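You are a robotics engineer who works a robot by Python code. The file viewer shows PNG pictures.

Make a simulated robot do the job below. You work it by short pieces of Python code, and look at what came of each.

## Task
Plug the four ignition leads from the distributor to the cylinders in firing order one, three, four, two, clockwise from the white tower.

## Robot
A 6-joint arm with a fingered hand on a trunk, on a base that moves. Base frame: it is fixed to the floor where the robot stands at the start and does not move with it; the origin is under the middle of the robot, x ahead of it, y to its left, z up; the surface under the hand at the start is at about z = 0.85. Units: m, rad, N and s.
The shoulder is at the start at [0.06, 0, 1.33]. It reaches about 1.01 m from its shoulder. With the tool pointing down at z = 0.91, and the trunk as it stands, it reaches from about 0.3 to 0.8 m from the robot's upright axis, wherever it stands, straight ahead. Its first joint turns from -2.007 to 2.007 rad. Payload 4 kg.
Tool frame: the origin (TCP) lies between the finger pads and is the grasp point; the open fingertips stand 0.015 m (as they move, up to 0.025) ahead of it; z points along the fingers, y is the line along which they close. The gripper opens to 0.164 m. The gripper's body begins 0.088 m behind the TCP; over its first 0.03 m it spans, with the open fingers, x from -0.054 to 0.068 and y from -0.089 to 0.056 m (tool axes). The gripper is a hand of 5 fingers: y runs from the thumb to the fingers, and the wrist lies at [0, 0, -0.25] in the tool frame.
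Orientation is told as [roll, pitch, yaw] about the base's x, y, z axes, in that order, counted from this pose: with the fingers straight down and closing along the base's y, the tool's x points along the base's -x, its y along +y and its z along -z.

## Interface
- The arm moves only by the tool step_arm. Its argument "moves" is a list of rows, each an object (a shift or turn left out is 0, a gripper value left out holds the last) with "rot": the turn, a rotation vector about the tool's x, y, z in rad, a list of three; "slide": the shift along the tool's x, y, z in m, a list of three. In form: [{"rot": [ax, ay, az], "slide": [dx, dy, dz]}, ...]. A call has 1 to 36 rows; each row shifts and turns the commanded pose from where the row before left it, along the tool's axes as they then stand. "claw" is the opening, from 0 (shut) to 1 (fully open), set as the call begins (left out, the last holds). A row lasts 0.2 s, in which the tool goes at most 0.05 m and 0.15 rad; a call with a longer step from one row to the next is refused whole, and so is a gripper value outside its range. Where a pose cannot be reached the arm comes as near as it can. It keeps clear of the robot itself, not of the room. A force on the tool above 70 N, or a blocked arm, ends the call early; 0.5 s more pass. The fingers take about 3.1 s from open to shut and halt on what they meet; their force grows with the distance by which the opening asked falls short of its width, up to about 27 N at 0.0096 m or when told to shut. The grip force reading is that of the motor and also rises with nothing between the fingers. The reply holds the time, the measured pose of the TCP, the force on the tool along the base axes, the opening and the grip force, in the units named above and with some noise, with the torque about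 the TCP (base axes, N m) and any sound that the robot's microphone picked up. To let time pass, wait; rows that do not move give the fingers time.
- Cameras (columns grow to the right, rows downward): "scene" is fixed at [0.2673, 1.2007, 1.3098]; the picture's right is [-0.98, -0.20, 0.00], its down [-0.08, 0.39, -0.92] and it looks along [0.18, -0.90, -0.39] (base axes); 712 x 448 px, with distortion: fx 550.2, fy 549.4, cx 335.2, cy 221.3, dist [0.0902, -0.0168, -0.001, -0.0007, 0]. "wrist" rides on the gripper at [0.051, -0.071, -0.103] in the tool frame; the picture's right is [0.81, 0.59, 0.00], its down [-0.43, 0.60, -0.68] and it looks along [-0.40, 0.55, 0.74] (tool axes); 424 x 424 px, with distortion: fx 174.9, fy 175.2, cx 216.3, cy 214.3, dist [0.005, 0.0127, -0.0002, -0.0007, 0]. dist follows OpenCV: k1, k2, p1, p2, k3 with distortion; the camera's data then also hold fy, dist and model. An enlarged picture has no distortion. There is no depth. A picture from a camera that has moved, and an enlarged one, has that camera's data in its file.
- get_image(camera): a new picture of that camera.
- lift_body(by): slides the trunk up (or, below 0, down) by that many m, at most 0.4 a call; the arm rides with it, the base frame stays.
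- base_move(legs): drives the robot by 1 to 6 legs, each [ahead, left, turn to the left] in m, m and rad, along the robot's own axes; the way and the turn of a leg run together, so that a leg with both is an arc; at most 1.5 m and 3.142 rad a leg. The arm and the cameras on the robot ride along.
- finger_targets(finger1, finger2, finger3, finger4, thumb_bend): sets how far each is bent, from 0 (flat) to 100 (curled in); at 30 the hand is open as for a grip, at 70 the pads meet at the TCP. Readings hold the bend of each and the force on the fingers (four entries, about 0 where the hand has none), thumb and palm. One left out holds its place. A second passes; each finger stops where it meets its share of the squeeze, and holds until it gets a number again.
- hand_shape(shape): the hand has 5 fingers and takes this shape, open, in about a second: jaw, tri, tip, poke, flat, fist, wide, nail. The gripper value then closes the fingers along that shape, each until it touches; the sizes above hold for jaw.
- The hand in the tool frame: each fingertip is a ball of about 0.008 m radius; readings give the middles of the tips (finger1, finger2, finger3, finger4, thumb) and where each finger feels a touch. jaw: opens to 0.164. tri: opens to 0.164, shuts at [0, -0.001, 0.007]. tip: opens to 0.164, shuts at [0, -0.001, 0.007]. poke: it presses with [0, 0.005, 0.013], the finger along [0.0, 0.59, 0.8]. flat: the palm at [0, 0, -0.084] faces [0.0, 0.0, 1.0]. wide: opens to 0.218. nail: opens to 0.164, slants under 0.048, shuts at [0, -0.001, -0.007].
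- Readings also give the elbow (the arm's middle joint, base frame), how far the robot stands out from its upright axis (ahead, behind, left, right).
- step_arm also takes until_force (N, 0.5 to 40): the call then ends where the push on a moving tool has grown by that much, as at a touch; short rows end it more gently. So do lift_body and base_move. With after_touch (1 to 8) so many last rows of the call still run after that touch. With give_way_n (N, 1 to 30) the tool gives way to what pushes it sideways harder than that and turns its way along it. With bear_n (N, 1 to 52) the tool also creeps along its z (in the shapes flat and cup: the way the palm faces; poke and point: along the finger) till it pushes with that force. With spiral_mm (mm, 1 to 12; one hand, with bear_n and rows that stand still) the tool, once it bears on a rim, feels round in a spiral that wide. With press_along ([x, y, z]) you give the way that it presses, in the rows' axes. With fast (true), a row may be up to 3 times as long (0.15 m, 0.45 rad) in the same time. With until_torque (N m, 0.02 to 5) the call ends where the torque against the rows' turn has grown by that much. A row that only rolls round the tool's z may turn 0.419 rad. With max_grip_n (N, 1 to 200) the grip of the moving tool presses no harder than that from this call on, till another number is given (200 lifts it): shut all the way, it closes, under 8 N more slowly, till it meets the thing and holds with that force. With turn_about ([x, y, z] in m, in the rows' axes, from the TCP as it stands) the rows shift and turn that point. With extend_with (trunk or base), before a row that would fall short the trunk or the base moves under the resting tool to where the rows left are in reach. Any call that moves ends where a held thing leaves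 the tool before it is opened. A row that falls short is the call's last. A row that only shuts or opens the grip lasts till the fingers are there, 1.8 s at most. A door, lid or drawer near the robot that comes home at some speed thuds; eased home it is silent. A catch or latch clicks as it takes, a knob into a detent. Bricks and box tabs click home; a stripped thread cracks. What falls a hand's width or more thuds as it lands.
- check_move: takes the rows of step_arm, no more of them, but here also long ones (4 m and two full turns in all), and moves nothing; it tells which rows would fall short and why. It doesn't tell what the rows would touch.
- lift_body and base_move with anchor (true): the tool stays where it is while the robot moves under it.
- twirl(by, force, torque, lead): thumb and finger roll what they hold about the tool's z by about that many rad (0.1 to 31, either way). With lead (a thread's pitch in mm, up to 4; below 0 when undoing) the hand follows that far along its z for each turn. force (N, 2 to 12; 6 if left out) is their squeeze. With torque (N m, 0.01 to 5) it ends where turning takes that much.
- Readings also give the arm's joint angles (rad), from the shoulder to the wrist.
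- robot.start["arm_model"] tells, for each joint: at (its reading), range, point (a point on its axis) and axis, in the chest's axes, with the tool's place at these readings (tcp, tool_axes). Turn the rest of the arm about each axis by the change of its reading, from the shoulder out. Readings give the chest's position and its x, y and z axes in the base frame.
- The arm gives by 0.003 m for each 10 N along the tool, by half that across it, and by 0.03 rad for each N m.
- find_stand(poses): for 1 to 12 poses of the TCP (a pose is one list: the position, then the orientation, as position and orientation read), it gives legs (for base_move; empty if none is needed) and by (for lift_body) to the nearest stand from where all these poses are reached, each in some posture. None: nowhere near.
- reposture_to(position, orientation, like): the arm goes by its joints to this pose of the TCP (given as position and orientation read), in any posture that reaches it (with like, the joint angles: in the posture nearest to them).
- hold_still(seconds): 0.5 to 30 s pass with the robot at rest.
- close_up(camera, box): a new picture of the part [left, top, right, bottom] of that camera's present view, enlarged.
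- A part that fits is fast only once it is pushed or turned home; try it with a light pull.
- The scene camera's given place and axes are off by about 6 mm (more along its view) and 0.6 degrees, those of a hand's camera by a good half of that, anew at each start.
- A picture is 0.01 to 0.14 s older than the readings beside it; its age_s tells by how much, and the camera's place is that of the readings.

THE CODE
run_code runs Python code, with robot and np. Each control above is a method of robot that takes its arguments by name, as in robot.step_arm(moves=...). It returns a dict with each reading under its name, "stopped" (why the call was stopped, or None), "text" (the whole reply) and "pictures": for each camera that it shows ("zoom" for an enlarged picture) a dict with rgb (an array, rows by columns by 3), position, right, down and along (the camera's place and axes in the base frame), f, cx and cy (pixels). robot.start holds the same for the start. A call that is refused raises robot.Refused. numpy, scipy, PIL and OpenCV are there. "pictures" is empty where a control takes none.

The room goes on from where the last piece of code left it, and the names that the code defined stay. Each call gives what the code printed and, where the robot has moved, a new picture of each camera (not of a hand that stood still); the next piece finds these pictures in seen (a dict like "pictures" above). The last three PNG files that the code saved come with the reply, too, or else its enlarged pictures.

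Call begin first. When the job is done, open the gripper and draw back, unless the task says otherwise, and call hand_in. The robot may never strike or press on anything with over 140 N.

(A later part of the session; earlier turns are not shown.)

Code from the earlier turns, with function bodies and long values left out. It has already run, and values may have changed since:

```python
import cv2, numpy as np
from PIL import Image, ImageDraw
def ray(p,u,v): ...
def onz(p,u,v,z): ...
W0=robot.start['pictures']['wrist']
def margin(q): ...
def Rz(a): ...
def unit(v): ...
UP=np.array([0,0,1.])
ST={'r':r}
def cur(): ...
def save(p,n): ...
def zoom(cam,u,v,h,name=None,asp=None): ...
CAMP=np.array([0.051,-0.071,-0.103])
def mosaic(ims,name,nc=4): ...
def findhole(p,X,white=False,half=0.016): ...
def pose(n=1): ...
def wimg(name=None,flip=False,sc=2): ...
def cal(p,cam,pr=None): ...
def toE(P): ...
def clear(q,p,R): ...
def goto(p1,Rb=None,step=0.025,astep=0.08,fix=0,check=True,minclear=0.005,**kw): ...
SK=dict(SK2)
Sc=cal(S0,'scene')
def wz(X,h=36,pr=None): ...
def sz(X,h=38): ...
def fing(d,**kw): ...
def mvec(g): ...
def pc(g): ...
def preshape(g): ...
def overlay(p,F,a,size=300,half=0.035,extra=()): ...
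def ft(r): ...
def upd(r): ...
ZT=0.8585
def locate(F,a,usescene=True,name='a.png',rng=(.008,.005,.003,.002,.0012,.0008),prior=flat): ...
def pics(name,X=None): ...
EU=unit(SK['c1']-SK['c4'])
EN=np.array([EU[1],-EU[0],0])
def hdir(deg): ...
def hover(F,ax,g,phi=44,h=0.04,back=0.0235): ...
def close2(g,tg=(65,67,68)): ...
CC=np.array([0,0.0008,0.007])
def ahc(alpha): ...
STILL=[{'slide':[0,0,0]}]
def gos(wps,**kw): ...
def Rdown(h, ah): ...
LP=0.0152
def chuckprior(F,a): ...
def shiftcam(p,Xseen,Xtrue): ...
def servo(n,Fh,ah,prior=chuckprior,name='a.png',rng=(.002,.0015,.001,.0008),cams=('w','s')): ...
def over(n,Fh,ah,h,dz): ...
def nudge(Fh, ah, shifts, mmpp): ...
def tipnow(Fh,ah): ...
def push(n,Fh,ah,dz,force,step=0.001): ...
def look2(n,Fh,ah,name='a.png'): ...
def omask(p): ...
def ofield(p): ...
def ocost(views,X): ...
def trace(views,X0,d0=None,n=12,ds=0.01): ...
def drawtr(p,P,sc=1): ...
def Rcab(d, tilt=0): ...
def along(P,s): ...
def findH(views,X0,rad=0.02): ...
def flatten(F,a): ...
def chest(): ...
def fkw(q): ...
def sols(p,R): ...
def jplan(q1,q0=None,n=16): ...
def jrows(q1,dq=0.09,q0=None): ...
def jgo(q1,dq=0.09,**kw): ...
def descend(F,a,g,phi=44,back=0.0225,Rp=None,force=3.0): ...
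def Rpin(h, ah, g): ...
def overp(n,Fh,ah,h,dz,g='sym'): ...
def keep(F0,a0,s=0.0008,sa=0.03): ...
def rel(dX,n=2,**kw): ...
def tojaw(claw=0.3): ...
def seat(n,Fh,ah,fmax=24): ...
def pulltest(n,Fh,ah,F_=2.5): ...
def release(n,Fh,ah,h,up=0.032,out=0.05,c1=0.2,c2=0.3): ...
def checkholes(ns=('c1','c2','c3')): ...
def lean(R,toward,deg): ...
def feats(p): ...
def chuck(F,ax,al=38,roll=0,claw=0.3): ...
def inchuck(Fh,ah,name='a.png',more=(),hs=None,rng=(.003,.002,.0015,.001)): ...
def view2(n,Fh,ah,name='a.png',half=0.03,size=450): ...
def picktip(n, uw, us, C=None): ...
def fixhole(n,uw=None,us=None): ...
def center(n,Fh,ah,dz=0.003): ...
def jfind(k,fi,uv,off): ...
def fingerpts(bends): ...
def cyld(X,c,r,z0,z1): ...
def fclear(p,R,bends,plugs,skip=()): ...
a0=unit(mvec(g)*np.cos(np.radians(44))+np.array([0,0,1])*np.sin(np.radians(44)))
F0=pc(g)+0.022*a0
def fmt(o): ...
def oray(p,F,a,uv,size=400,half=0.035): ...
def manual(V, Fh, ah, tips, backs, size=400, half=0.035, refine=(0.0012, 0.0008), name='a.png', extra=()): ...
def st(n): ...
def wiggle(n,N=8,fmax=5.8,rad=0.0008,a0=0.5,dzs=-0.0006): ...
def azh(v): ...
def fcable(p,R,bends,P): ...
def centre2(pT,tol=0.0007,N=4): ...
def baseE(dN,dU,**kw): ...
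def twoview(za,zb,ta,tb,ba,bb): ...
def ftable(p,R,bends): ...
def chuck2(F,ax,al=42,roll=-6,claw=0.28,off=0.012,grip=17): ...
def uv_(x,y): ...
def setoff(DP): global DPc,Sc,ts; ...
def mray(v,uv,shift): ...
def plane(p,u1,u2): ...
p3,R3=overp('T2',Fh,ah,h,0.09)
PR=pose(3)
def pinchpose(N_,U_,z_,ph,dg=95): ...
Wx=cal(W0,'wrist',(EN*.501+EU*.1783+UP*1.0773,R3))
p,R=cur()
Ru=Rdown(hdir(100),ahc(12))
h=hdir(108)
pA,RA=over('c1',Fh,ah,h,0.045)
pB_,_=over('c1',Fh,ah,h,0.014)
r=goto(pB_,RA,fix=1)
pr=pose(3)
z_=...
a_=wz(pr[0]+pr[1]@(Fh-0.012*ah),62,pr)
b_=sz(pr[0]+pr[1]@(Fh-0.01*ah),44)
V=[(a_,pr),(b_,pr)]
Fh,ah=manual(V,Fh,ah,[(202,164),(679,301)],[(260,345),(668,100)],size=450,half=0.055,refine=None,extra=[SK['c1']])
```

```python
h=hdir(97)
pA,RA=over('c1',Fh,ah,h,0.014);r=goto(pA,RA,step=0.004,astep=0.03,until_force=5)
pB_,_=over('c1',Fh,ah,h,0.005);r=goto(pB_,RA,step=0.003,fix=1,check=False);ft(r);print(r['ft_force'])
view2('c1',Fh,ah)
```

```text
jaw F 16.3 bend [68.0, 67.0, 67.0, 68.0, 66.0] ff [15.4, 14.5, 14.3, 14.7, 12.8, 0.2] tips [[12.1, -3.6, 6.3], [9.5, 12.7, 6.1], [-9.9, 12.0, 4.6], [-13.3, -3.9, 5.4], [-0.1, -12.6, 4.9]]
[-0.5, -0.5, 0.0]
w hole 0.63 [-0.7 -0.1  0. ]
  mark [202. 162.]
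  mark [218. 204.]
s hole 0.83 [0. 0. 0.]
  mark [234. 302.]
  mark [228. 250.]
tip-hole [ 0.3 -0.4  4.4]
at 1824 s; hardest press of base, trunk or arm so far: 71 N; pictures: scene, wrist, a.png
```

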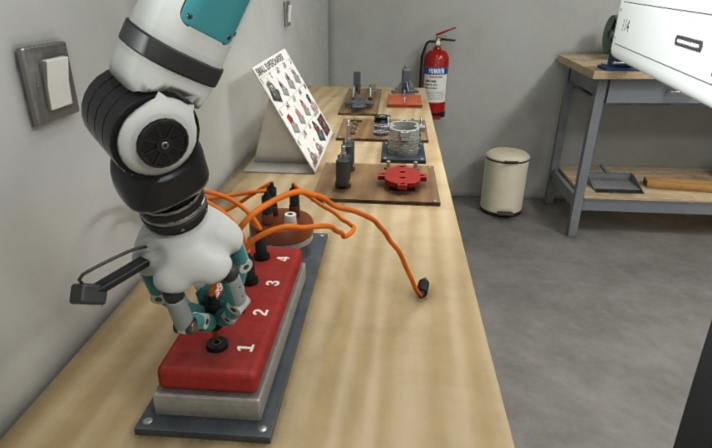

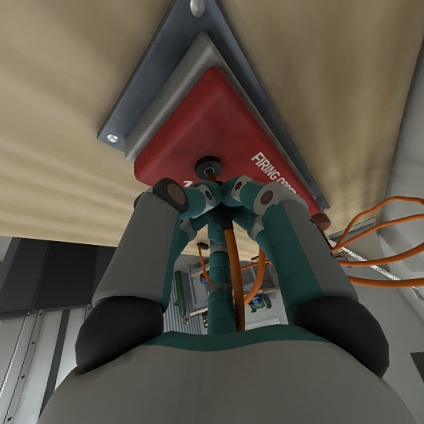

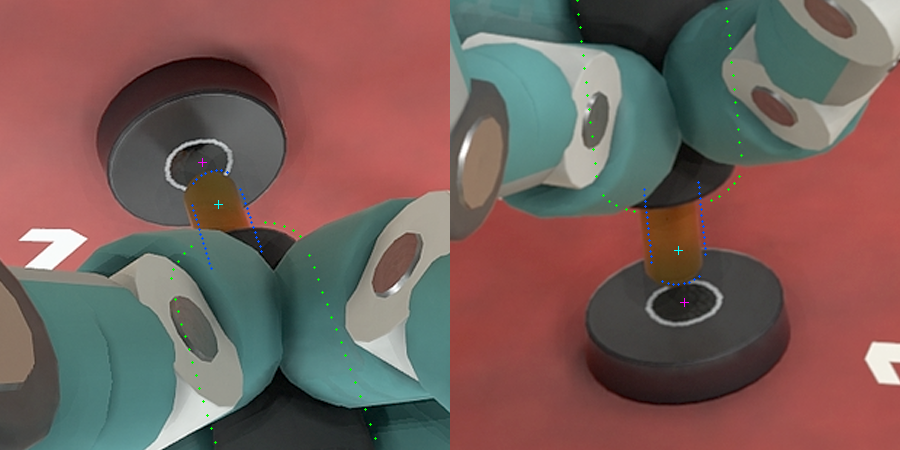

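```python
fixhole('c1',(198,164))
Fh,ah=picktip('c1',(213,203),(672,250),C=Fh-0.024*ah)
center('c1',Fh,ah,0.003)
r=push('c1',Fh,ah,-0.008,4)
ok=wiggle('c1',7,fmax=8,rad=0.0005,dzs=-0.001)
view2('c1',Fh,ah)
```

```text
miss mm [0.11 0.11] Fh [-0.0004 -0.0071  0.0266] ah [-0.0179 -0.4015  0.9157] alpha 23.7 tip-hole [0.7 0.6 4.8] axis [ 0.0074  0.0301 -0.9995]
e [0.7 0.6 1.8]
e [ 0.5 -0.7 -0. ]
e [ 0.5 -0.7 -0. ]
tip-hole mm [-0.7  0.3 -3.1] F [0.72, 0.19, 2.31] ff [15.8, 14.8, 14.5, 14.7, 13.0, 0.0]
[-0.7  0.3 -3.1] [0.96, 0.29, 1.82] [15.8, 14.8, 14.5, 14.8, 13.1, 0.1] [68.0, 67.0, 67.0, 68.0, 66.0]
[-0.3  0.3 -3.6] [0.12, 0.13, 2.66] [15.5, 15.0, 14.5, 15.2, 13.1, 0.0] [68.0, 67.0, 67.0, 68.0, 66.0]
[ 0.3  1.2 -6.1] [-0.2, -0.81, 4.13] [15.4, 15.0, 14.7, 15.0, 12.2, 0.0] [68.0, 67.0, 67.0, 68.0, 66.0]
[ 1.1  0.8 -7. ] [-0.3, -0.06, 3.06] [15.6, 15.1, 14.7, 15.2, 12.8, 0.0] [68.0, 67.0, 67.0, 68.0, 66.0]
[ 0.6  0.7 -7.1] [0.58, 0.44, 2.74] [16.0, 15.0, 14.7, 15.0, 13.2, 0.0] [68.0, 67.0, 67.0, 68.0, 66.0]
[ 1.2 -1.3 -8.8] [0.91, 1.36, 3.77] [16.4, 15.0, 14.7, 15.2, 14.3, 0.0] [68.0, 67.0, 67.0, 68.0, 66.0]
[ 1.4 -1.3 -9.3] [0.35, 1.54, 5.14] [16.0, 15.1, 14.8, 15.4, 13.8, 0.0] [68.0, 67.0, 67.0, 68.0, 66.0]
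[-0.9  0.2 -9.8] [1.15, -0.17, 5.5] [16.3, 15.1, 14.9, 14.8, 12.7, 0.1] [68.0, 67.0, 67.0, 68.0, 66.0]
w hole 0.17 [-1.7 -0.9  0. ]
  mark [236. 236.]
  mark [218. 203.]
s hole 0.31 [-0.1  0.   0. ]
  mark [217. 207.]
  mark [227. 250.]
tip-hole [-0.9  0.3 -9.8]
at 1840 s; hardest press of base, trunk or arm so far: 71 N; pictures: scene, wrist, a.png
```

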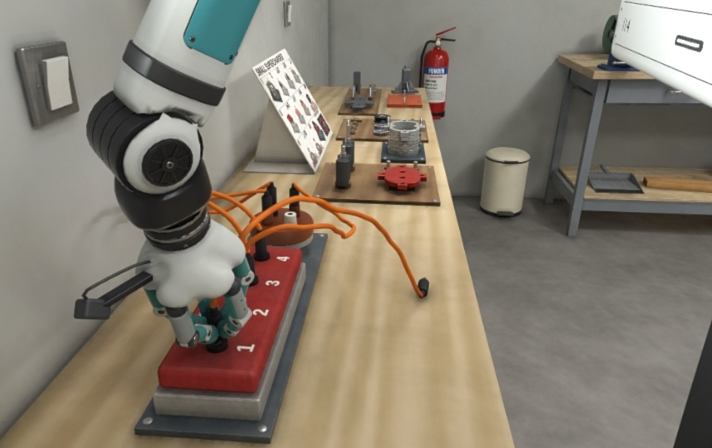

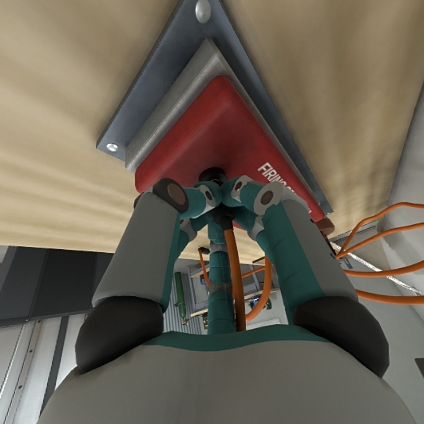

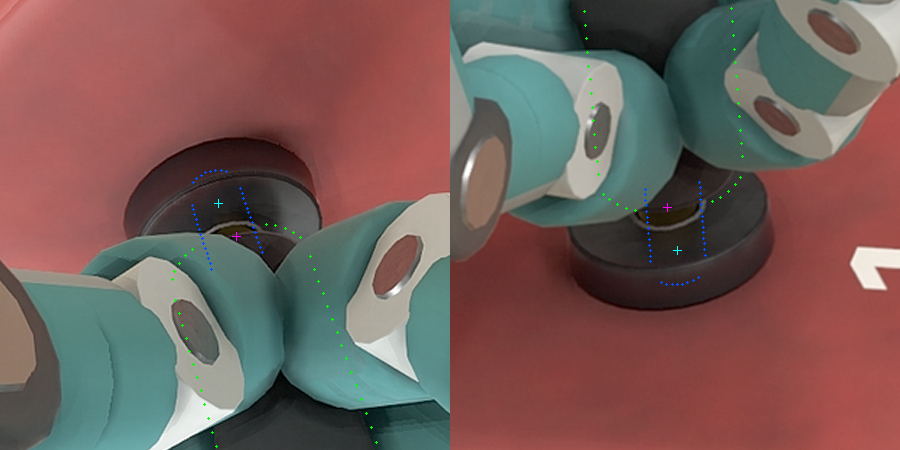

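```python
r=upd(robot.step_arm(moves=STILL*3,max_grip_n=21))
ok=seat('c1',Fh,ah,fmax=25)
if ok: pulltest('c1',Fh,ah)
look2('c1',Fh,ah)
```

```text
tip-hole mm [ -0.2   1.6 -11.7] F [1.58, -0.78, 8.42] ff [20.8, 18.7, 18.6, 18.0, 15.0, 0.0]
tip-hole mm [  0.2   1.9 -12.3] F [1.51, -0.77, 10.74] ff [20.9, 19.0, 19.2, 18.3, 15.1, 0.0]
tip-hole mm [ -0.4   1.1 -12. ] F [0.81, -0.99, 13.75] ff [21.1, 19.5, 19.8, 18.7, 15.1, 0.0]
>> heard: snap
tip-hole mm [  0.4   1.4 -15.9] F [1.08, -1.28, 9.99] ff [21.1, 19.3, 19.6, 18.4, 15.1, 0.0]
tip-hole mm [ -0.3   1.6 -17.3] F [0.94, -1.31, 11.82] ff [21.0, 19.4, 19.8, 18.8, 15.1, 0.0]
tip-hole mm [ -0.3   1.7 -17.5] F [-0.31, -2.79, 15.39] ff [21.3, 20.2, 20.8, 19.2, 15.1, 0.0]
snapped True
pull [2.68, -0.88, -3.8] tip [  0.2   0.8 -15.5]
at 1853 s; hardest press of base, trunk or arm so far: 71 N; pictures: scene, wrist, a.png
```

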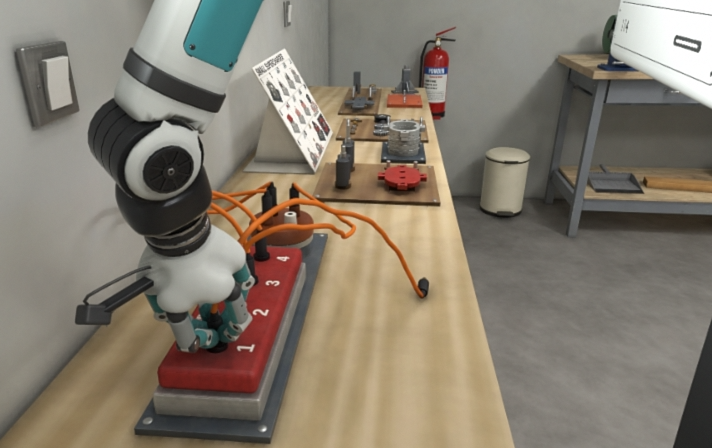

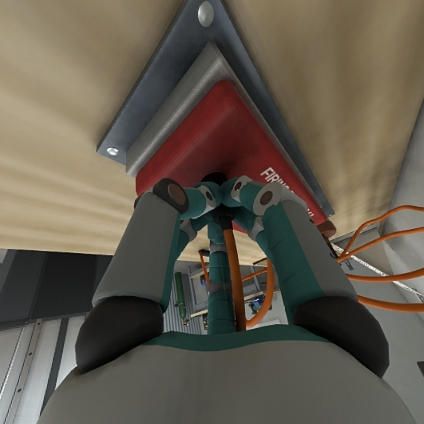

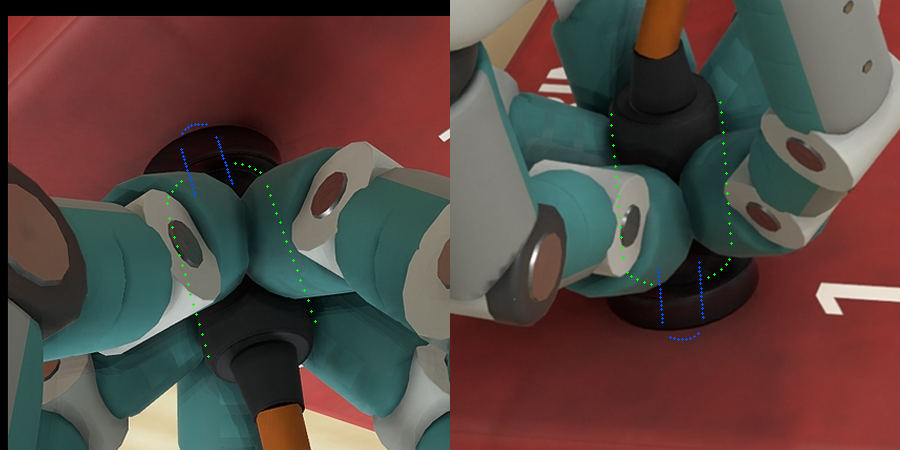

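```python
release('c1',Fh,ah,hdir(88),up=0.033,out=0.06,c2=0.34)
p,R=cur();r=goto(p+[0,0,.008]+hdir(55)*0.06,R,step=0.008,until_force=5)
p,R=cur();r=goto(EN*.44+EU*.74+UP*1.10,R,step=0.012,until_force=6);print(r['ft_force'])
PR=pose(3);Wb=cal(wimg(),'wrist',PR);z_=sz(onz(Sc,422,287,ZT),30);save(z_,'a.png')
```

```text
[0.0, 0.0, 0.0, 0.0, 0.1, 0.0]
[0.6, 0.0, -0.4] [0.0, 0.1, 0.0, 0.1, 0.0, 0.1]
Traceback (most recent call last):
  File "code210", line 2, in <module>
    p,R=cur();r=goto(p+[0,0,.008]+hdir(55)*0.06,R,step=0.008,until_force=5)
                ~~~~^^^^^^^^^^^^^^^^^^^^^^^^^^^^^^^^^^^^^^^^^^^^^^^^^^^^^^^
  File "code17", line 39, in goto
    if inf['margin']<0.01 or inf['err']>0.003 or inf['clear'][0]<minclear or inf['jump']>0.8: raise RuntimeError(('path bad',q,inf))
                                                                                              ^^^^^^^^^^^^^^^^^^^^^^^^^^^^^^^^^^^^^^
RuntimeError: ('path bad', array([-0.6357,  1.0534,  0.    ,  1.4956, -0.4271,  0.8603,  2.541 ]), {'margin': 0.46, 'err': 0.0, 'jump': 0.01, 'wmin': 0.85, 'clear': (-0.017, 'arm-over3')})
at 1865 s; hardest press of base, trunk or arm so far: 71 N; pictures: scene, wrist
```

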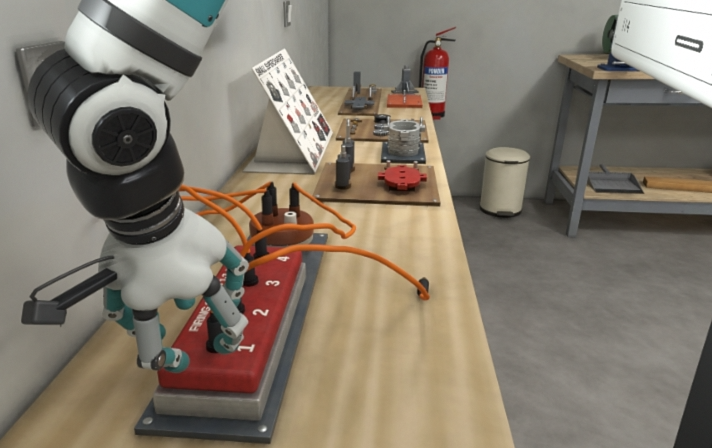

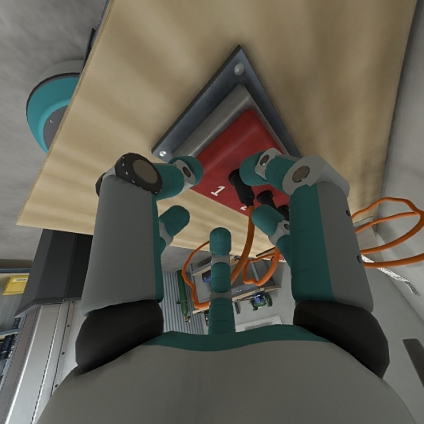

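```python
p,R=cur();print(toE(p))
r=goto(p+[0,0,.004]-EN*0.09+EU*0.004,R,step=0.008,until_force=5);print(r['ft_force'],r['finger forces'])
r=goto(EN*.43+EU*.71+UP*1.11,R,step=0.012,until_force=6);print(r['ft_force'])
PR=pose(3);Wb=cal(wimg(),'wrist',PR);z_=sz(onz(Sc,422,287,ZT),30);save(z_,'a.png')
```

```text
[[0.582  0.7119 0.9935]]
[-0.2, -0.3, 0.2] [0.1, 0.0, 0.1, 0.1, 0.0, 0.0]
[0.0, -1.4, 0.4]
at 1877 s; hardest press of base, trunk or arm so far: 71 N; pictures: scene, wrist, a.png
```

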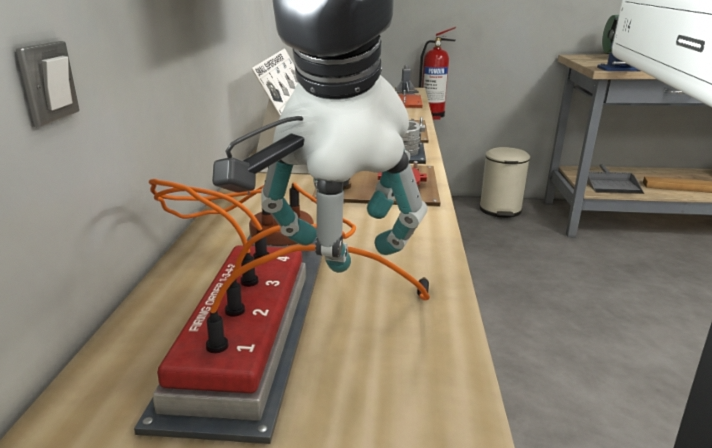

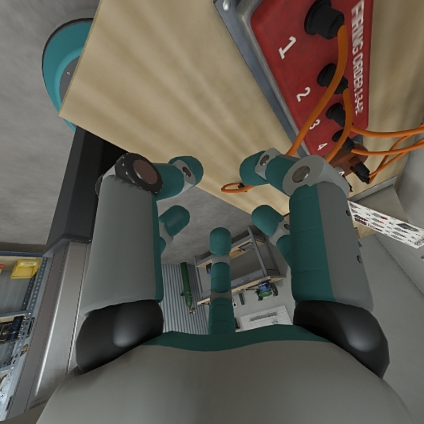

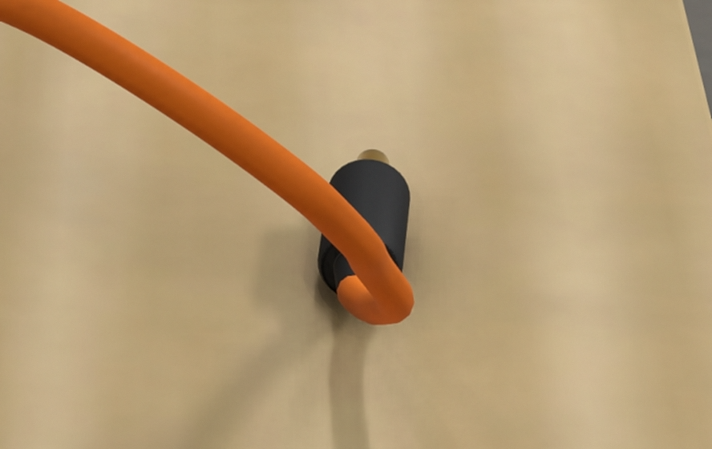

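```python
p,R=cur();r=goto(p+[0,0,.06],R,step=0.02)
r=baseE(0,-0.15)
r=upd(robot.lift_body(by=0.03))
g='sym';preshape(g);r=fing({1:61,3:61})
FD=onz(z_,372,190,ZT+0.003);aD=unit(onz(z_,372,190,ZT)-onz(z_,358,265,ZT));print(toE(FD),toE(aD),azh(aD))
pH,RH=hover(FD,aD,g,h=0.19);qs=sols(pH,RH);print(qs,ST['r']['joint angles']);jplan(qs[0])
pP,RP=hover(FD,aD,g,h=0.0);print(sols(pP,RP)[0])
pT,RT=overp('T1',F0,a0,hdir(45),0.0)
for q in sols(pT,RT): print('T1',q,margin(q),clear(q,pT,RT))
```

```text
chest [[-0.0101  0.418   1.4073]] None
fingers F 0.1 bend [52.0, 57.0, 100.0, 56.0, 52.0] ff [0.0, 0.0, 0.0, 0.0, 0.0, 0.0] tips [[43.6, -13.7, 6.1], [20.3, 28.6, 7.9], [13.1, -16.4, -47.2], [-33.1, -11.1, 7.9], [-0.1, -44.6, 7.0]]
[[0.3291 0.369  0.8615]] [[-0.1303 -0.9915  0.    ]] -82.51394095093585
[array([-0.5674,  0.8444,  0.    ,  2.262 , -0.9465,  0.7887, -0.6709]), array([-0.5674,  0.8444,  0.    ,  2.262 ,  2.1951, -0.7887,  2.4707])] [-0.672, 0.44, 0.0, 2.072, -0.401, 0.897, 2.546]
jplan [-0.5674  0.8444  0.      2.262  -0.9465  0.7887 -0.6709] margin 0.3 (0.163, 'cam-over2') tcp lo [0.3323 0.3932 1.0599] hi [0.4278 0.5641 1.2039]
[-0.5674  1.4087  0.      1.8583 -1.0949  0.7044 -0.4691]
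T1 [-0.1254  1.1254  0.      1.9989 -2.3213  0.7905  2.4941] 0.5078749632777466 (0.069, 'cam-engine')
T1 [-0.1254  1.1254  0.      1.9989  0.8203 -0.7905 -0.6475] 0.5667396236367266 (0.069, 'cam-engine')
at 1888 s; hardest press of base, trunk or arm so far: 71 N; pictures: scene, wrist
```

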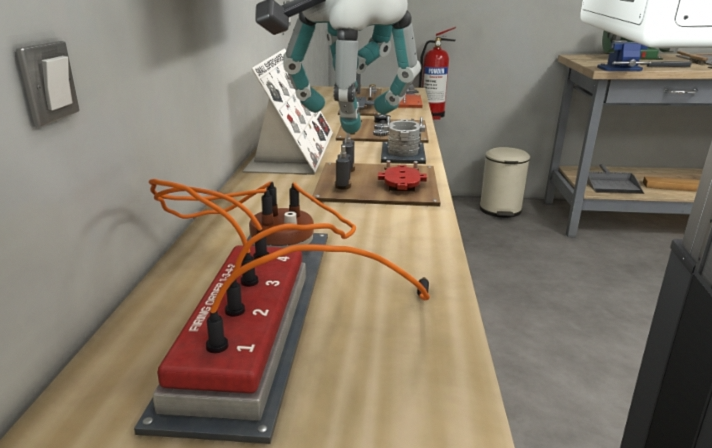

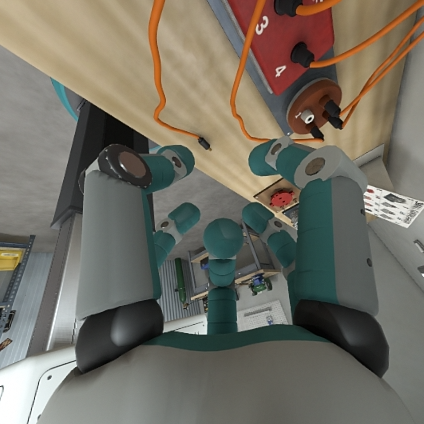

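```python
PR0=pose(3);Wb0=cal(wimg(),'wrist',PR0)
r=jgo(qs[0],until_force=8)
FD[2]=ZT
FD,aD=locate(FD+0.004*aD,aD,rng=(.006,.004,.003,.002,.0012,.0008));print(azh(aD))
zs2=cal(zoom('scene',320,265,90),'scene')
PD=trace([Wb0,zs2],FD-0.042*aD,-aD,n=30);print(toE(PD)[::3])
PA=trace([Wb0,zs2],SK['T2']+[0,0,.0425],unit(hdir(35)-0.5*UP),n=30);print(toE(PA)[::3])
Image.fromarray(np.hstack([drawtr(Wb0,np.r_[PD,PA]),drawtr(zs2,np.r_[PD,PA])[:424]])).save('b.png')
```

```text
jplan [-0.5674  0.8444  0.      2.262  -0.9465  0.7887 -0.6709] margin 0.3 (0.163, 'cam-over2') tcp lo [0.3323 0.3932 1.0599] hi [0.4278 0.5641 1.2039]
q err [-0.0036 -0.0014  0.      0.003  -0.0015  0.0003  0.0009]
fit [(42, 6), (4, 3)] med 0.111 mm
plug [0.294  0.393  0.8559] [[0.3302 0.363  0.8559]] [-0.019  -0.9998 -0.0018]
-83.42360502043987
[[0.335  0.4048 0.856 ]
 [0.3356 0.4305 0.8711]
 [0.3351 0.4566 0.8856]
 [0.3339 0.482  0.9012]
 [0.335  0.5066 0.9183]
 [0.3383 0.533  0.9319]
 [0.3474 0.5506 0.9518]
 [0.3632 0.5591 0.9749]
 [0.3844 0.5682 0.9939]
 [0.4044 0.5798 1.0126]
 [0.4212 0.5995 1.0275]]
[[0.5629 0.246  0.9812]
 [0.544  0.2667 0.9719]
 [0.5219 0.2863 0.9671]
 [0.5146 0.3114 0.9793]
 [0.5148 0.3392 0.9878]
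 [0.51   0.3669 0.9984]
 [0.5065 0.3944 1.0096]
 [0.5017 0.4221 1.0202]
 [0.4982 0.4496 1.0314]
 [0.4935 0.4773 1.042 ]
 [0.4887 0.505  1.0525]]
at 1901 s; hardest press of base, trunk or arm so far: 71 N; pictures: scene, wrist, a.png, b.png
```

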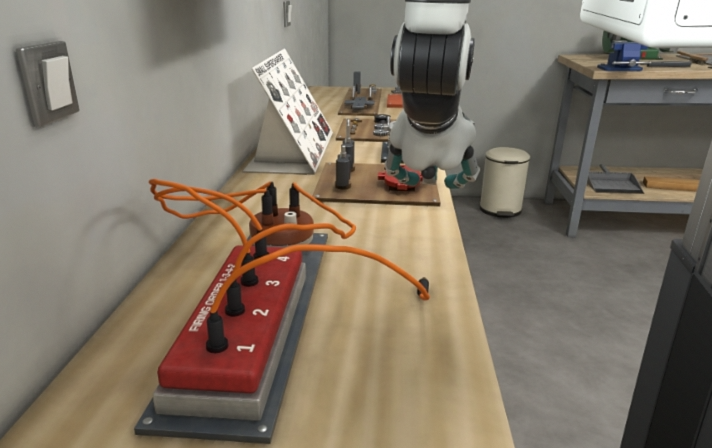

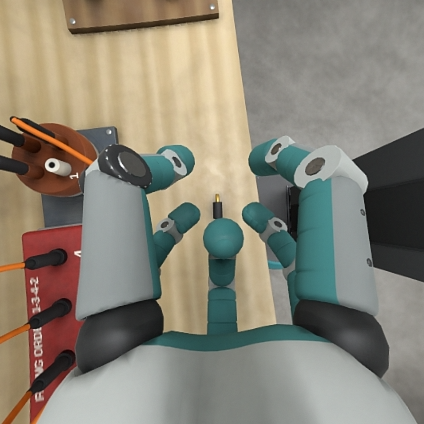

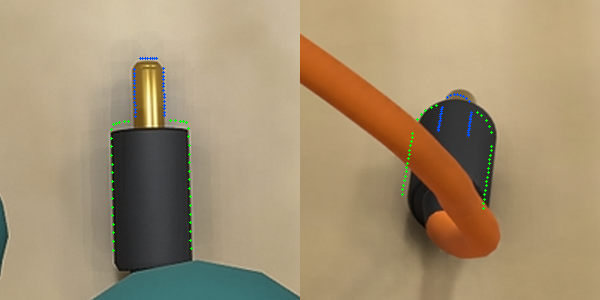

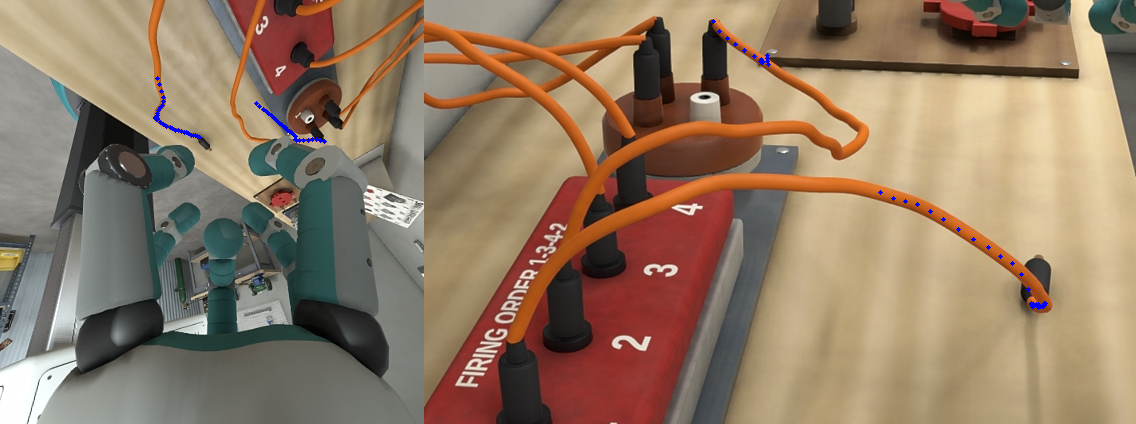

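```python
FD=FD-0.001*aD;FD[2]=ZT;aD=unit([aD[0],aD[1],0])
pP,RP=hover(FD,aD,g,h=0.04);r=goto(pP,RP,step=0.01,fix=1,until_force=5)
r=fing({1:62,3:62})
F1,a1=locate(FD,aD,usescene=False,rng=(.003,.002,.0012,.0008),name='b.png');print((F1-FD)*1000)
if np.linalg.norm(F1-FD)<0.006:
    FD,aD=F1,a1
    r=descend(FD,aD,g)
    p,R=cur();F2,a2=locate(FD,aD,usescene=False,rng=(.003,.002,.0012,.0008))
    print('pinch rel',(p+R@pc(g)-F2)@a2,(p+R@pc(g)-F2)@np.cross(UP,a2),(p+R@pc(g))[2])
```

```text
fit [(54, 0)] med 0.126 mm
plug [0.293  0.3533 0.8587] [[0.3255 0.3237 0.8587]] [-0.0067 -0.9999 -0.0081]
[ -0.9677 -40.6148   0.2138]
at 1911 s; hardest press of base, trunk or arm so far: 71 N; pictures: scene, wrist, b.png
```

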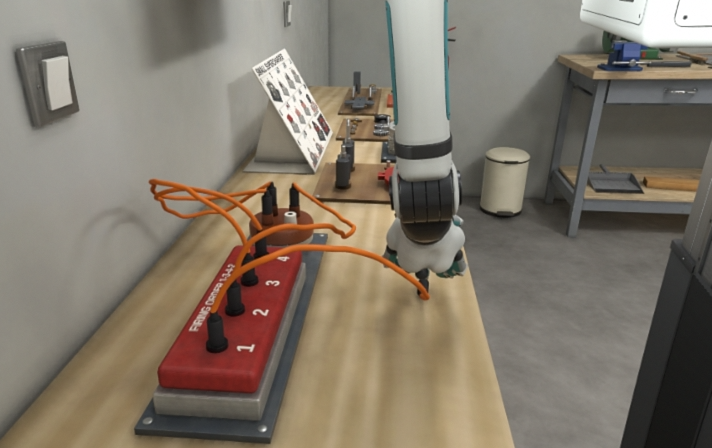

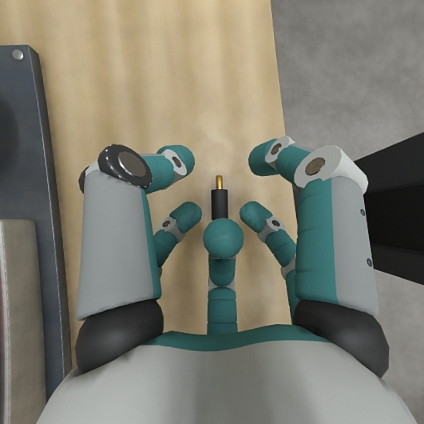

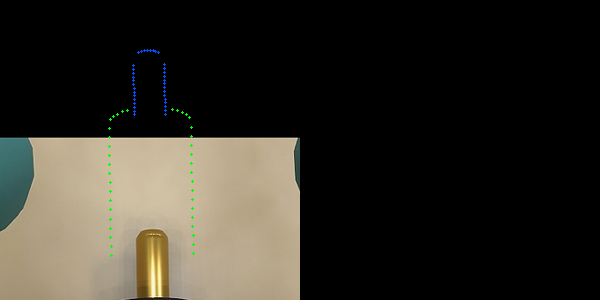

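```python
FD0,aD0=FD.copy(),aD.copy()
pri=lambda F,a: np.r_[(F[2]-ZT)/0.0001,a[2]/0.004,((F-FD0)@aD0)/0.001]
F1,a1=locate(FD,aD,usescene=False,prior=pri,rng=(.002,.0012,.0008));print((F1-FD)*1000)
```

```text
fit [(57, 10)] med 0.135 mm
plug [0.2932 0.3933 0.8585] [[0.3295 0.3635 0.8585]] [-0.0108 -0.9999  0.0006]
[-0.8009 -0.6367 -0.0341]
at 1913 s; hardest press of base, trunk or arm so far: 71 N; pictures: scene, wrist, a.png
```

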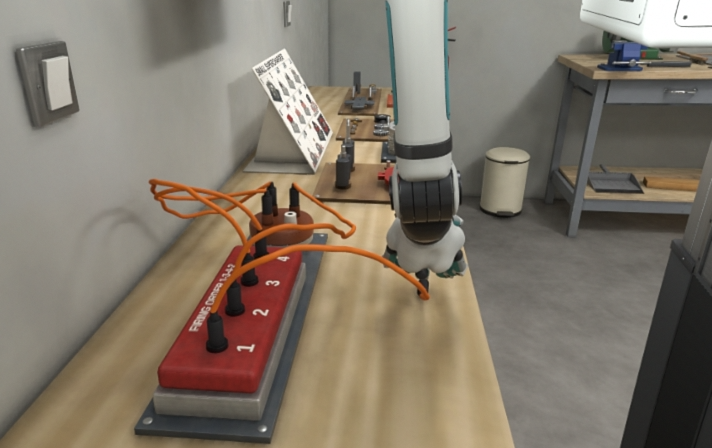

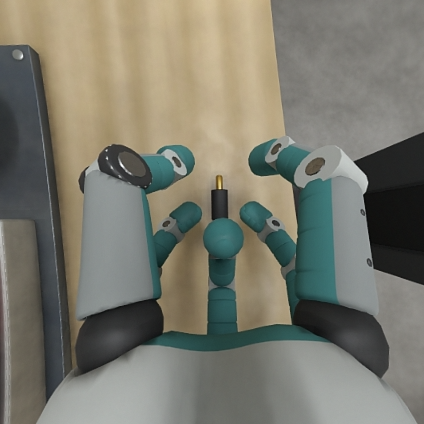

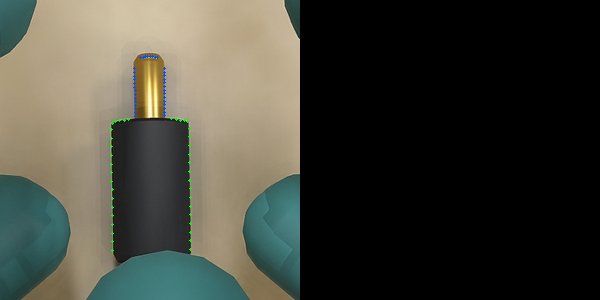

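```python
FD,aD=F1,a1;FD0,aD0=FD.copy(),aD.copy()
for k in range(2): r=fing({0:66,4:66,1:62,3:62})
ft(r)
r=descend(FD,aD,g,back=0.0235)
p,R=cur();F2,a2=locate(FD,aD,usescene=False,prior=pri,rng=(.002,.0012,.0008))
print('pinch rel',(p+R@pc(g)-F2)@a2,(p+R@pc(g)-F2)@np.cross(UP,a2),(p+R@pc(g))[2])
pics('b.png',FD-0.02*aD)
```

```text
fingers F 0.1 bend [66.0, 62.0, 100.0, 62.0, 66.0] ff [0.0, 0.0, 0.0, 0.1, 0.1, 0.0] tips [[16.6, -5.1, 6.7], [14.3, 19.4, 7.0], [13.1, -16.4, -47.2], [-23.3, -8.6, 5.9], [0.1, -15.7, 7.6]]
STOPPED: stopped in row 12: the force on the tool changed by as much as was asked; the commanded po
down err (array([ 0.0005,  0.0005, -0.0006]), array([ 0.003 , -0.0014,  0.0013])) [0.28, -0.5, 3.53] [0.0, 0.9, 0.0, 1.3, 0.0, 0.0]
fit [(38, 8)] med 0.105 mm
plug [0.2946 0.3928 0.8585] [[0.3308 0.3628 0.8585]] [ 0.0084 -1.      0.0001]
pinch rel -0.024521485808317027 -0.0004445113408364335 0.8604413356151305
at 1922 s; hardest press of base, trunk or arm so far: 71 N; pictures: scene, wrist, a.png, b.png
```

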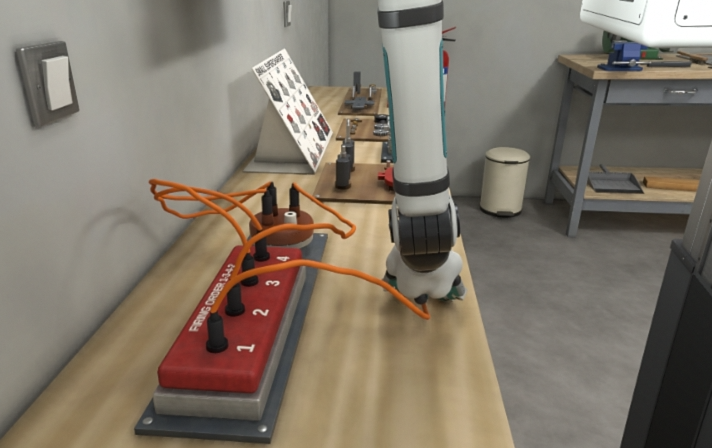

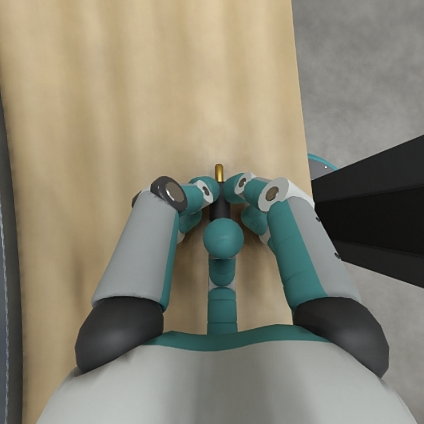

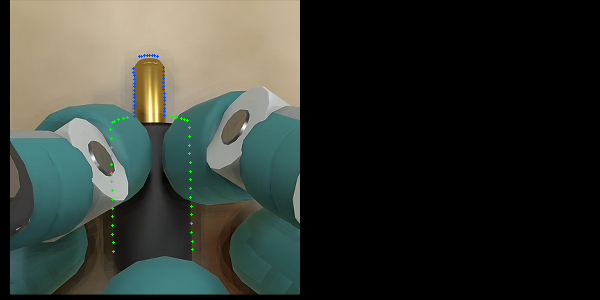

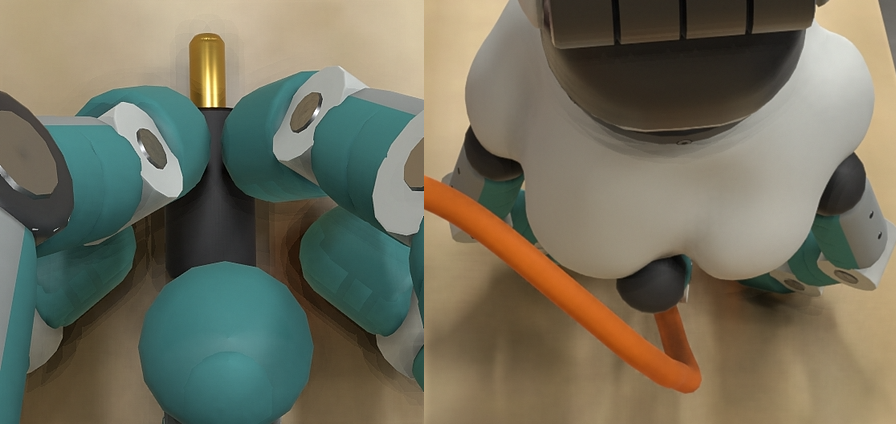

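```python
close2(g)
p,R=cur();r=goto(p+[0,0,.03],R,step=0.004,check=False);ft(r)
Fh=np.array([0.009,-0.0095,0.0245]);ah=unit([0.43,-0.59,0.683])
pr=pose(2);save({'rgb':overlay(wz(pr[0]+pr[1]@Fh,45,pr),pr[0]+pr[1]@Fh,pr[1]@ah,400)},'a.png')
r=goto(p+[0,0,.12]+EN*0.02,R,step=0.012,until_force=5)
r=goto(EN*.43+EU*.40+UP*1.12,R,step=0.012,until_force=5);ft(r);print(r['joint angles'])
for dg in (-35,-25,-15):
    R2=Rpin(hdir(dg),ah,g);p2=(EN*.53+EU*.37+UP*1.09)-R2@(Fh+LP*ah)
    qs=sols(p2,R2);jplan(qs[1])
```

```text
fingers F 6.2 bend [66.0, 66.0, 100.0, 66.0, 66.0] ff [0.1, 6.1, 0.0, 6.5, 0.1, 0.0] tips [[16.6, -5.1, 6.7], [8.6, 11.3, 9.4], [13.1, -16.4, -47.2], [-13.5, -5.2, 8.2], [0.1, -15.7, 7.6]]
[None, [0.0033, 0.0082, 0.0081], None, [-0.0093, -0.002, 0.0094], None]
fingers F 6.3 bend [66.0, 66.0, 100.0, 66.0, 66.0] ff [0.0, 6.0, 0.1, 6.0, 0.0, 0.0] tips [[16.6, -5.1, 6.7], [8.6, 11.3, 9.4], [13.1, -16.4, -47.2], [-13.5, -5.2, 8.2], [0.1, -15.7, 7.6]]
fingers F 5.7 bend [66.0, 66.0, 100.0, 66.0, 66.0] ff [0.0, 5.9, 0.0, 5.9, 0.0, 0.0] tips [[16.6, -5.1, 6.7], [8.6, 11.3, 9.4], [13.1, -16.4, -47.2], [-13.5, -5.2, 8.2], [0.1, -15.7, 7.6]]
[-0.487, 0.735, 0.0, 2.084, -0.85, 0.948, -0.979]
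jplan [ 0.3364  0.6577  0.      2.2979 -1.2233 -0.7388 -0.3889] margin 0.27 (0.11, 'palm-panel') tcp lo [0.4303 0.3634 1.0574] hi [0.5236 0.4011 1.1314]
jplan [ 0.2797  0.6349  0.      2.3746 -0.9233 -0.7322 -0.4854] margin 0.19 (0.123, 'palm-panel') tcp lo [0.4303 0.3647 1.0546] hi [0.5225 0.4011 1.1314]
jplan [ 0.2003  0.6196  0.      2.4341 -0.6152 -0.7444 -0.5607] margin 0.13 (0.135, 'palm-panel') tcp lo [0.4293 0.366  1.0524] hi [0.5217 0.4112 1.1314]
at 1941 s; hardest press of base, trunk or arm so far: 71 N; pictures: scene, wrist, a.png
```

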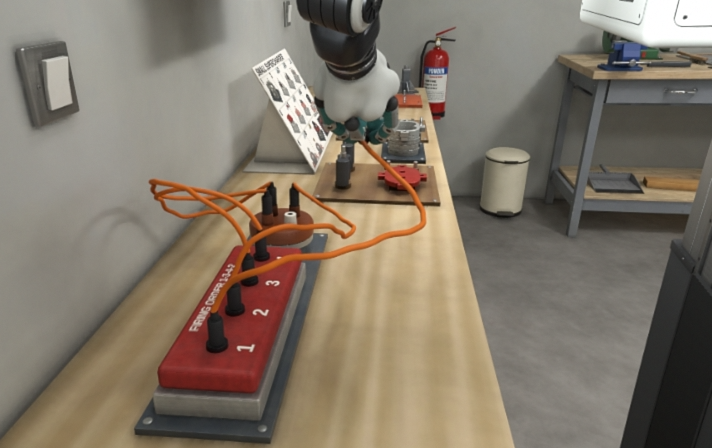

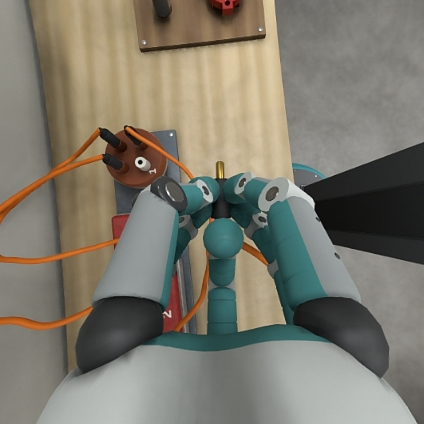

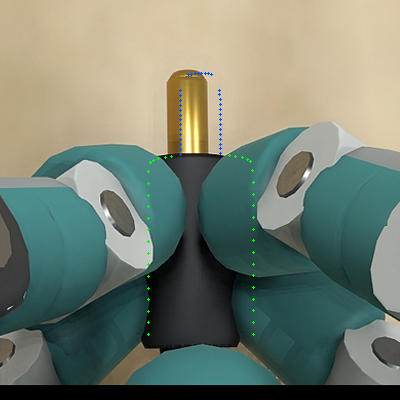

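```python
R2=Rpin(hdir(-28),ah,g);p2=(EN*.55+EU*.36+UP*1.10)-R2@(Fh+LP*ah)
r=jgo(sols(p2,R2)[1],dq=0.06,until_force=6);r=upd(robot.hold_still(seconds=1));ft(r);print(r['mean force'])
```

```text
jplan [ 0.3028  0.6293  0.      2.2999 -1.0836 -0.7    -0.3716] margin 0.27 (0.095, 'palm-panel') tcp lo [0.4303 0.3543 1.0628] hi [0.5428 0.4011 1.1414]
q err [-0.0048 -0.0013  0.      0.0041  0.0106 -0.     -0.0124]
fingers F 5.9 bend [66.0, 66.0, 100.0, 66.0, 66.0] ff [0.0, 5.8, 0.0, 6.1, 0.1, 0.1] tips [[16.6, -5.1, 6.7], [8.6, 11.3, 9.4], [13.1, -16.4, -47.2], [-13.5, -5.2, 8.2], [0.1, -15.7, 7.6]]
[0.0, -0.33, 0.01]
at 1951 s; hardest press of base, trunk or arm so far: 71 N; pictures: scene, wrist
```

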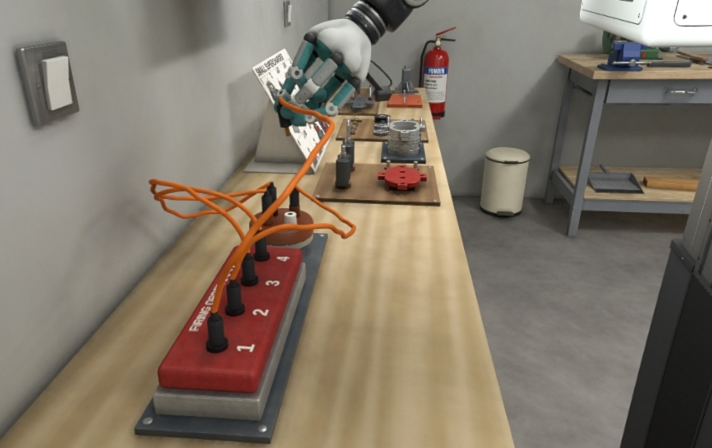

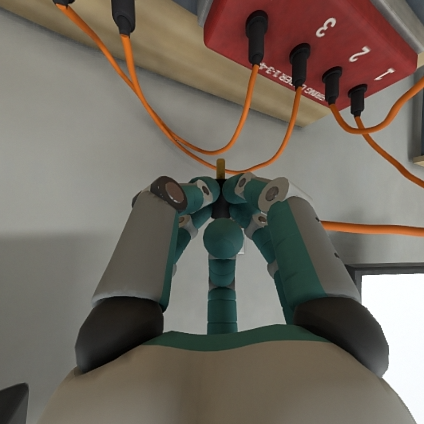

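```python
R2=Rpin(hdir(40),ah,g);p2=(EN*.575+EU*.335+UP*1.08)-R2@(Fh+LP*ah)
Rm=Rpin(hdir(5),ah,g);pm=(EN*.575+EU*.35+UP*1.09)-Rm@(Fh+LP*ah)
gos([(pm,Rm),(p2,R2)],step=0.008,astep=0.035,until_force=6);r=upd(robot.hold_still(seconds=1.5));ft(r);print(r['mean force'])
pr=pose(3);X=pr[0]+pr[1]@Fh;V=[(wz(X,45,pr),pr),(sz(X,38),pr)]
mosaic([overlay(v[0],X,pr[1]@ah,400) for v in V],'a.png',2)
```

```text
[0.5299 0.4016 1.1314] [ 0.027   0.6347  0.      2.3604 -0.0505 -0.6713 -0.6206] {'margin': 0.2, 'err': 0.0, 'jump': 0.07, 'wmin': 0.67, 'clear': (0.096, 'palm-panel')}
[0.5319 0.3922 1.1214] [-0.2296  0.7043  0.      2.2249  1.0053 -0.6878 -0.8776] {'margin': 0.21, 'err': 0.0, 'jump': 0.07, 'wmin': 0.67, 'clear': (0.114, 'palm-panel')}
fingers F 5.9 bend [66.0, 66.0, 100.0, 66.0, 66.0] ff [0.0, 5.8, 0.0, 6.0, 0.0, 0.0] tips [[16.6, -5.1, 6.7], [8.6, 11.3, 9.4], [13.1, -16.4, -47.2], [-13.5, -5.2, 8.2], [0.1, -15.7, 7.6]]
[-0.17, 0.0, -0.11]
at 1963 s; hardest press of base, trunk or arm so far: 71 N; pictures: scene, wrist, a.png
```

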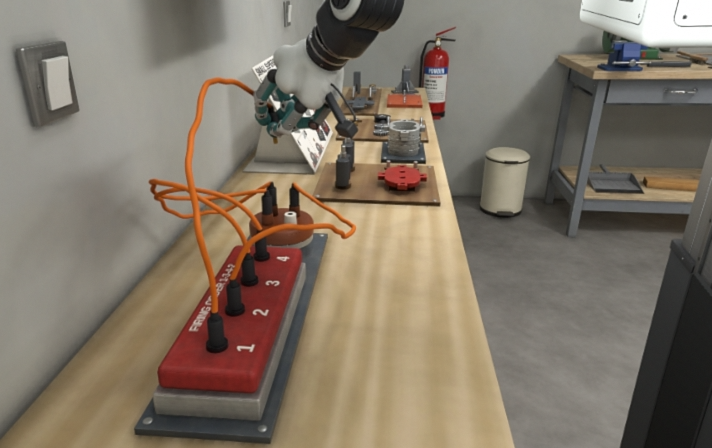

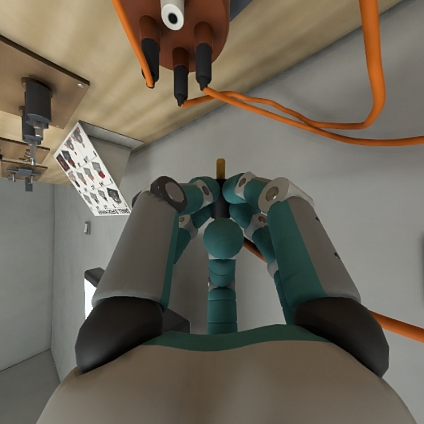

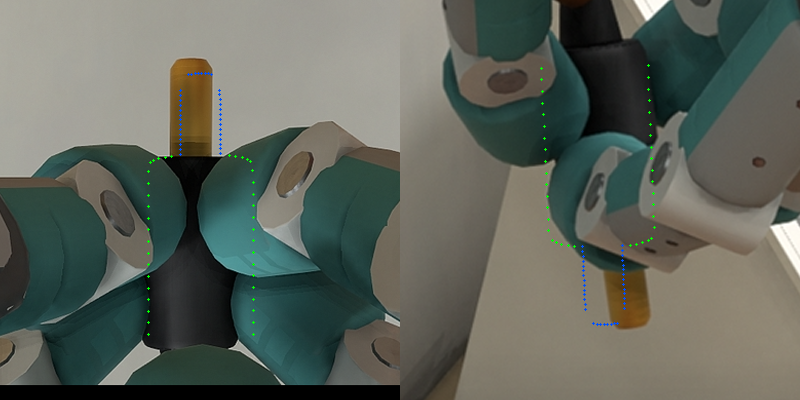

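```python
Fh,ah=manual(V,Fh,ah,[(191,80),(628,307)],[(188,340),(588,20)],refine=None)
m=mvec(g);n_=np.cross([0,0,1],m);print(Fh@m,Fh@n_,Fh[2],np.degrees(np.arctan2(ah@m,ah[2])),np.degrees(np.arcsin(ah@n_)))
# lead A's loop, traced from two earlier views
W1_=cal(seen['wrist'],'wrist',pr)
PA=trace([Wb0,zs2,W1_],EN*.4762+EU*.3194+UP*.9557,unit(hdir(60)),n=28);PA=np.r_[np.linspace(SK['T2']+[0,0,.0425],PA[0],12),PA];print(toE(PA)[::3])
Image.fromarray(np.hstack([drawtr(Wb0,PA),drawtr(zs2,PA)[:424]])).save('b.png')
for dg in (30,40,50,60):
    p_,R_=overp('T1',Fh,ah,hdir(dg),-0.010);c=p_+R_@CAMP
    print(dg,fmt(fclear(p_,R_,[66,66,100,66,66],['T4','T3','T2'],['T1'])),fmt(fclear(p_,R_,[66,61,100,61,66],['T4','T3','T2'],['T1'])),'cable',fcable(p_,R_,[66,66,100,66,66],PA),'cam',toE(c),np.linalg.norm(PA-c,axis=1).min().round(3),clear(sols(p_,R_)[1],p_,R_))
```

```text
miss [0.53 0.53] manual [ 0.0091 -0.0126  0.0234] [ 0.5024 -0.6706  0.5458] axis [-0.1337  0.1114 -0.9847]
Fh [ 0.0091 -0.0126  0.0234] ah [ 0.5024 -0.6706  0.5458] axis [-0.1337  0.1114 -0.9847]
0.015535265425713943 -4.001380101535297e-05 0.02336591260013734 56.91743341788159 0.700821932330292
[[0.5629 0.246  0.9812]
 [0.5392 0.2661 0.9742]
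 [0.5156 0.2861 0.9673]
 [0.492  0.3061 0.9603]
 [0.4762 0.3194 0.9557]
 [0.4621 0.3449 0.9547]
 [0.4474 0.3708 0.9567]
 [0.4443 0.3996 0.962 ]
 [0.4493 0.4282 0.9686]
 [0.4543 0.4553 0.9799]
 [0.4571 0.4799 0.9965]
 [0.4646 0.5037 1.0129]
 [0.4817 0.5249 1.0242]
 [0.5038 0.544  1.0305]]
30 T2 12.9/3 T2  7.0/3 cable  -6.4/3 cam [[0.4364 0.3582 0.9526]] 0.017 (0.058, 'palm-dist')
40 T2 16.2/3 T2 11.0/3 cable -11.9/4 cam [[0.4507 0.3791 0.9526]] 0.007 (0.057, 'palm-dist')
50 T3 16.2/1 T3 11.2/1 cable  -2.7/3 cam [[0.4684 0.3972 0.9526]] 0.026 (0.042, 'cam-engine')
60 T3 12.8/1 T3  7.0/1 cable  -0.2/3 cam [[0.489  0.4119 0.9526]] 0.046 (0.023, 'cam-engine')
at 1963 s; hardest press of base, trunk or arm so far: 71 N; pictures: a.png, b.png
```

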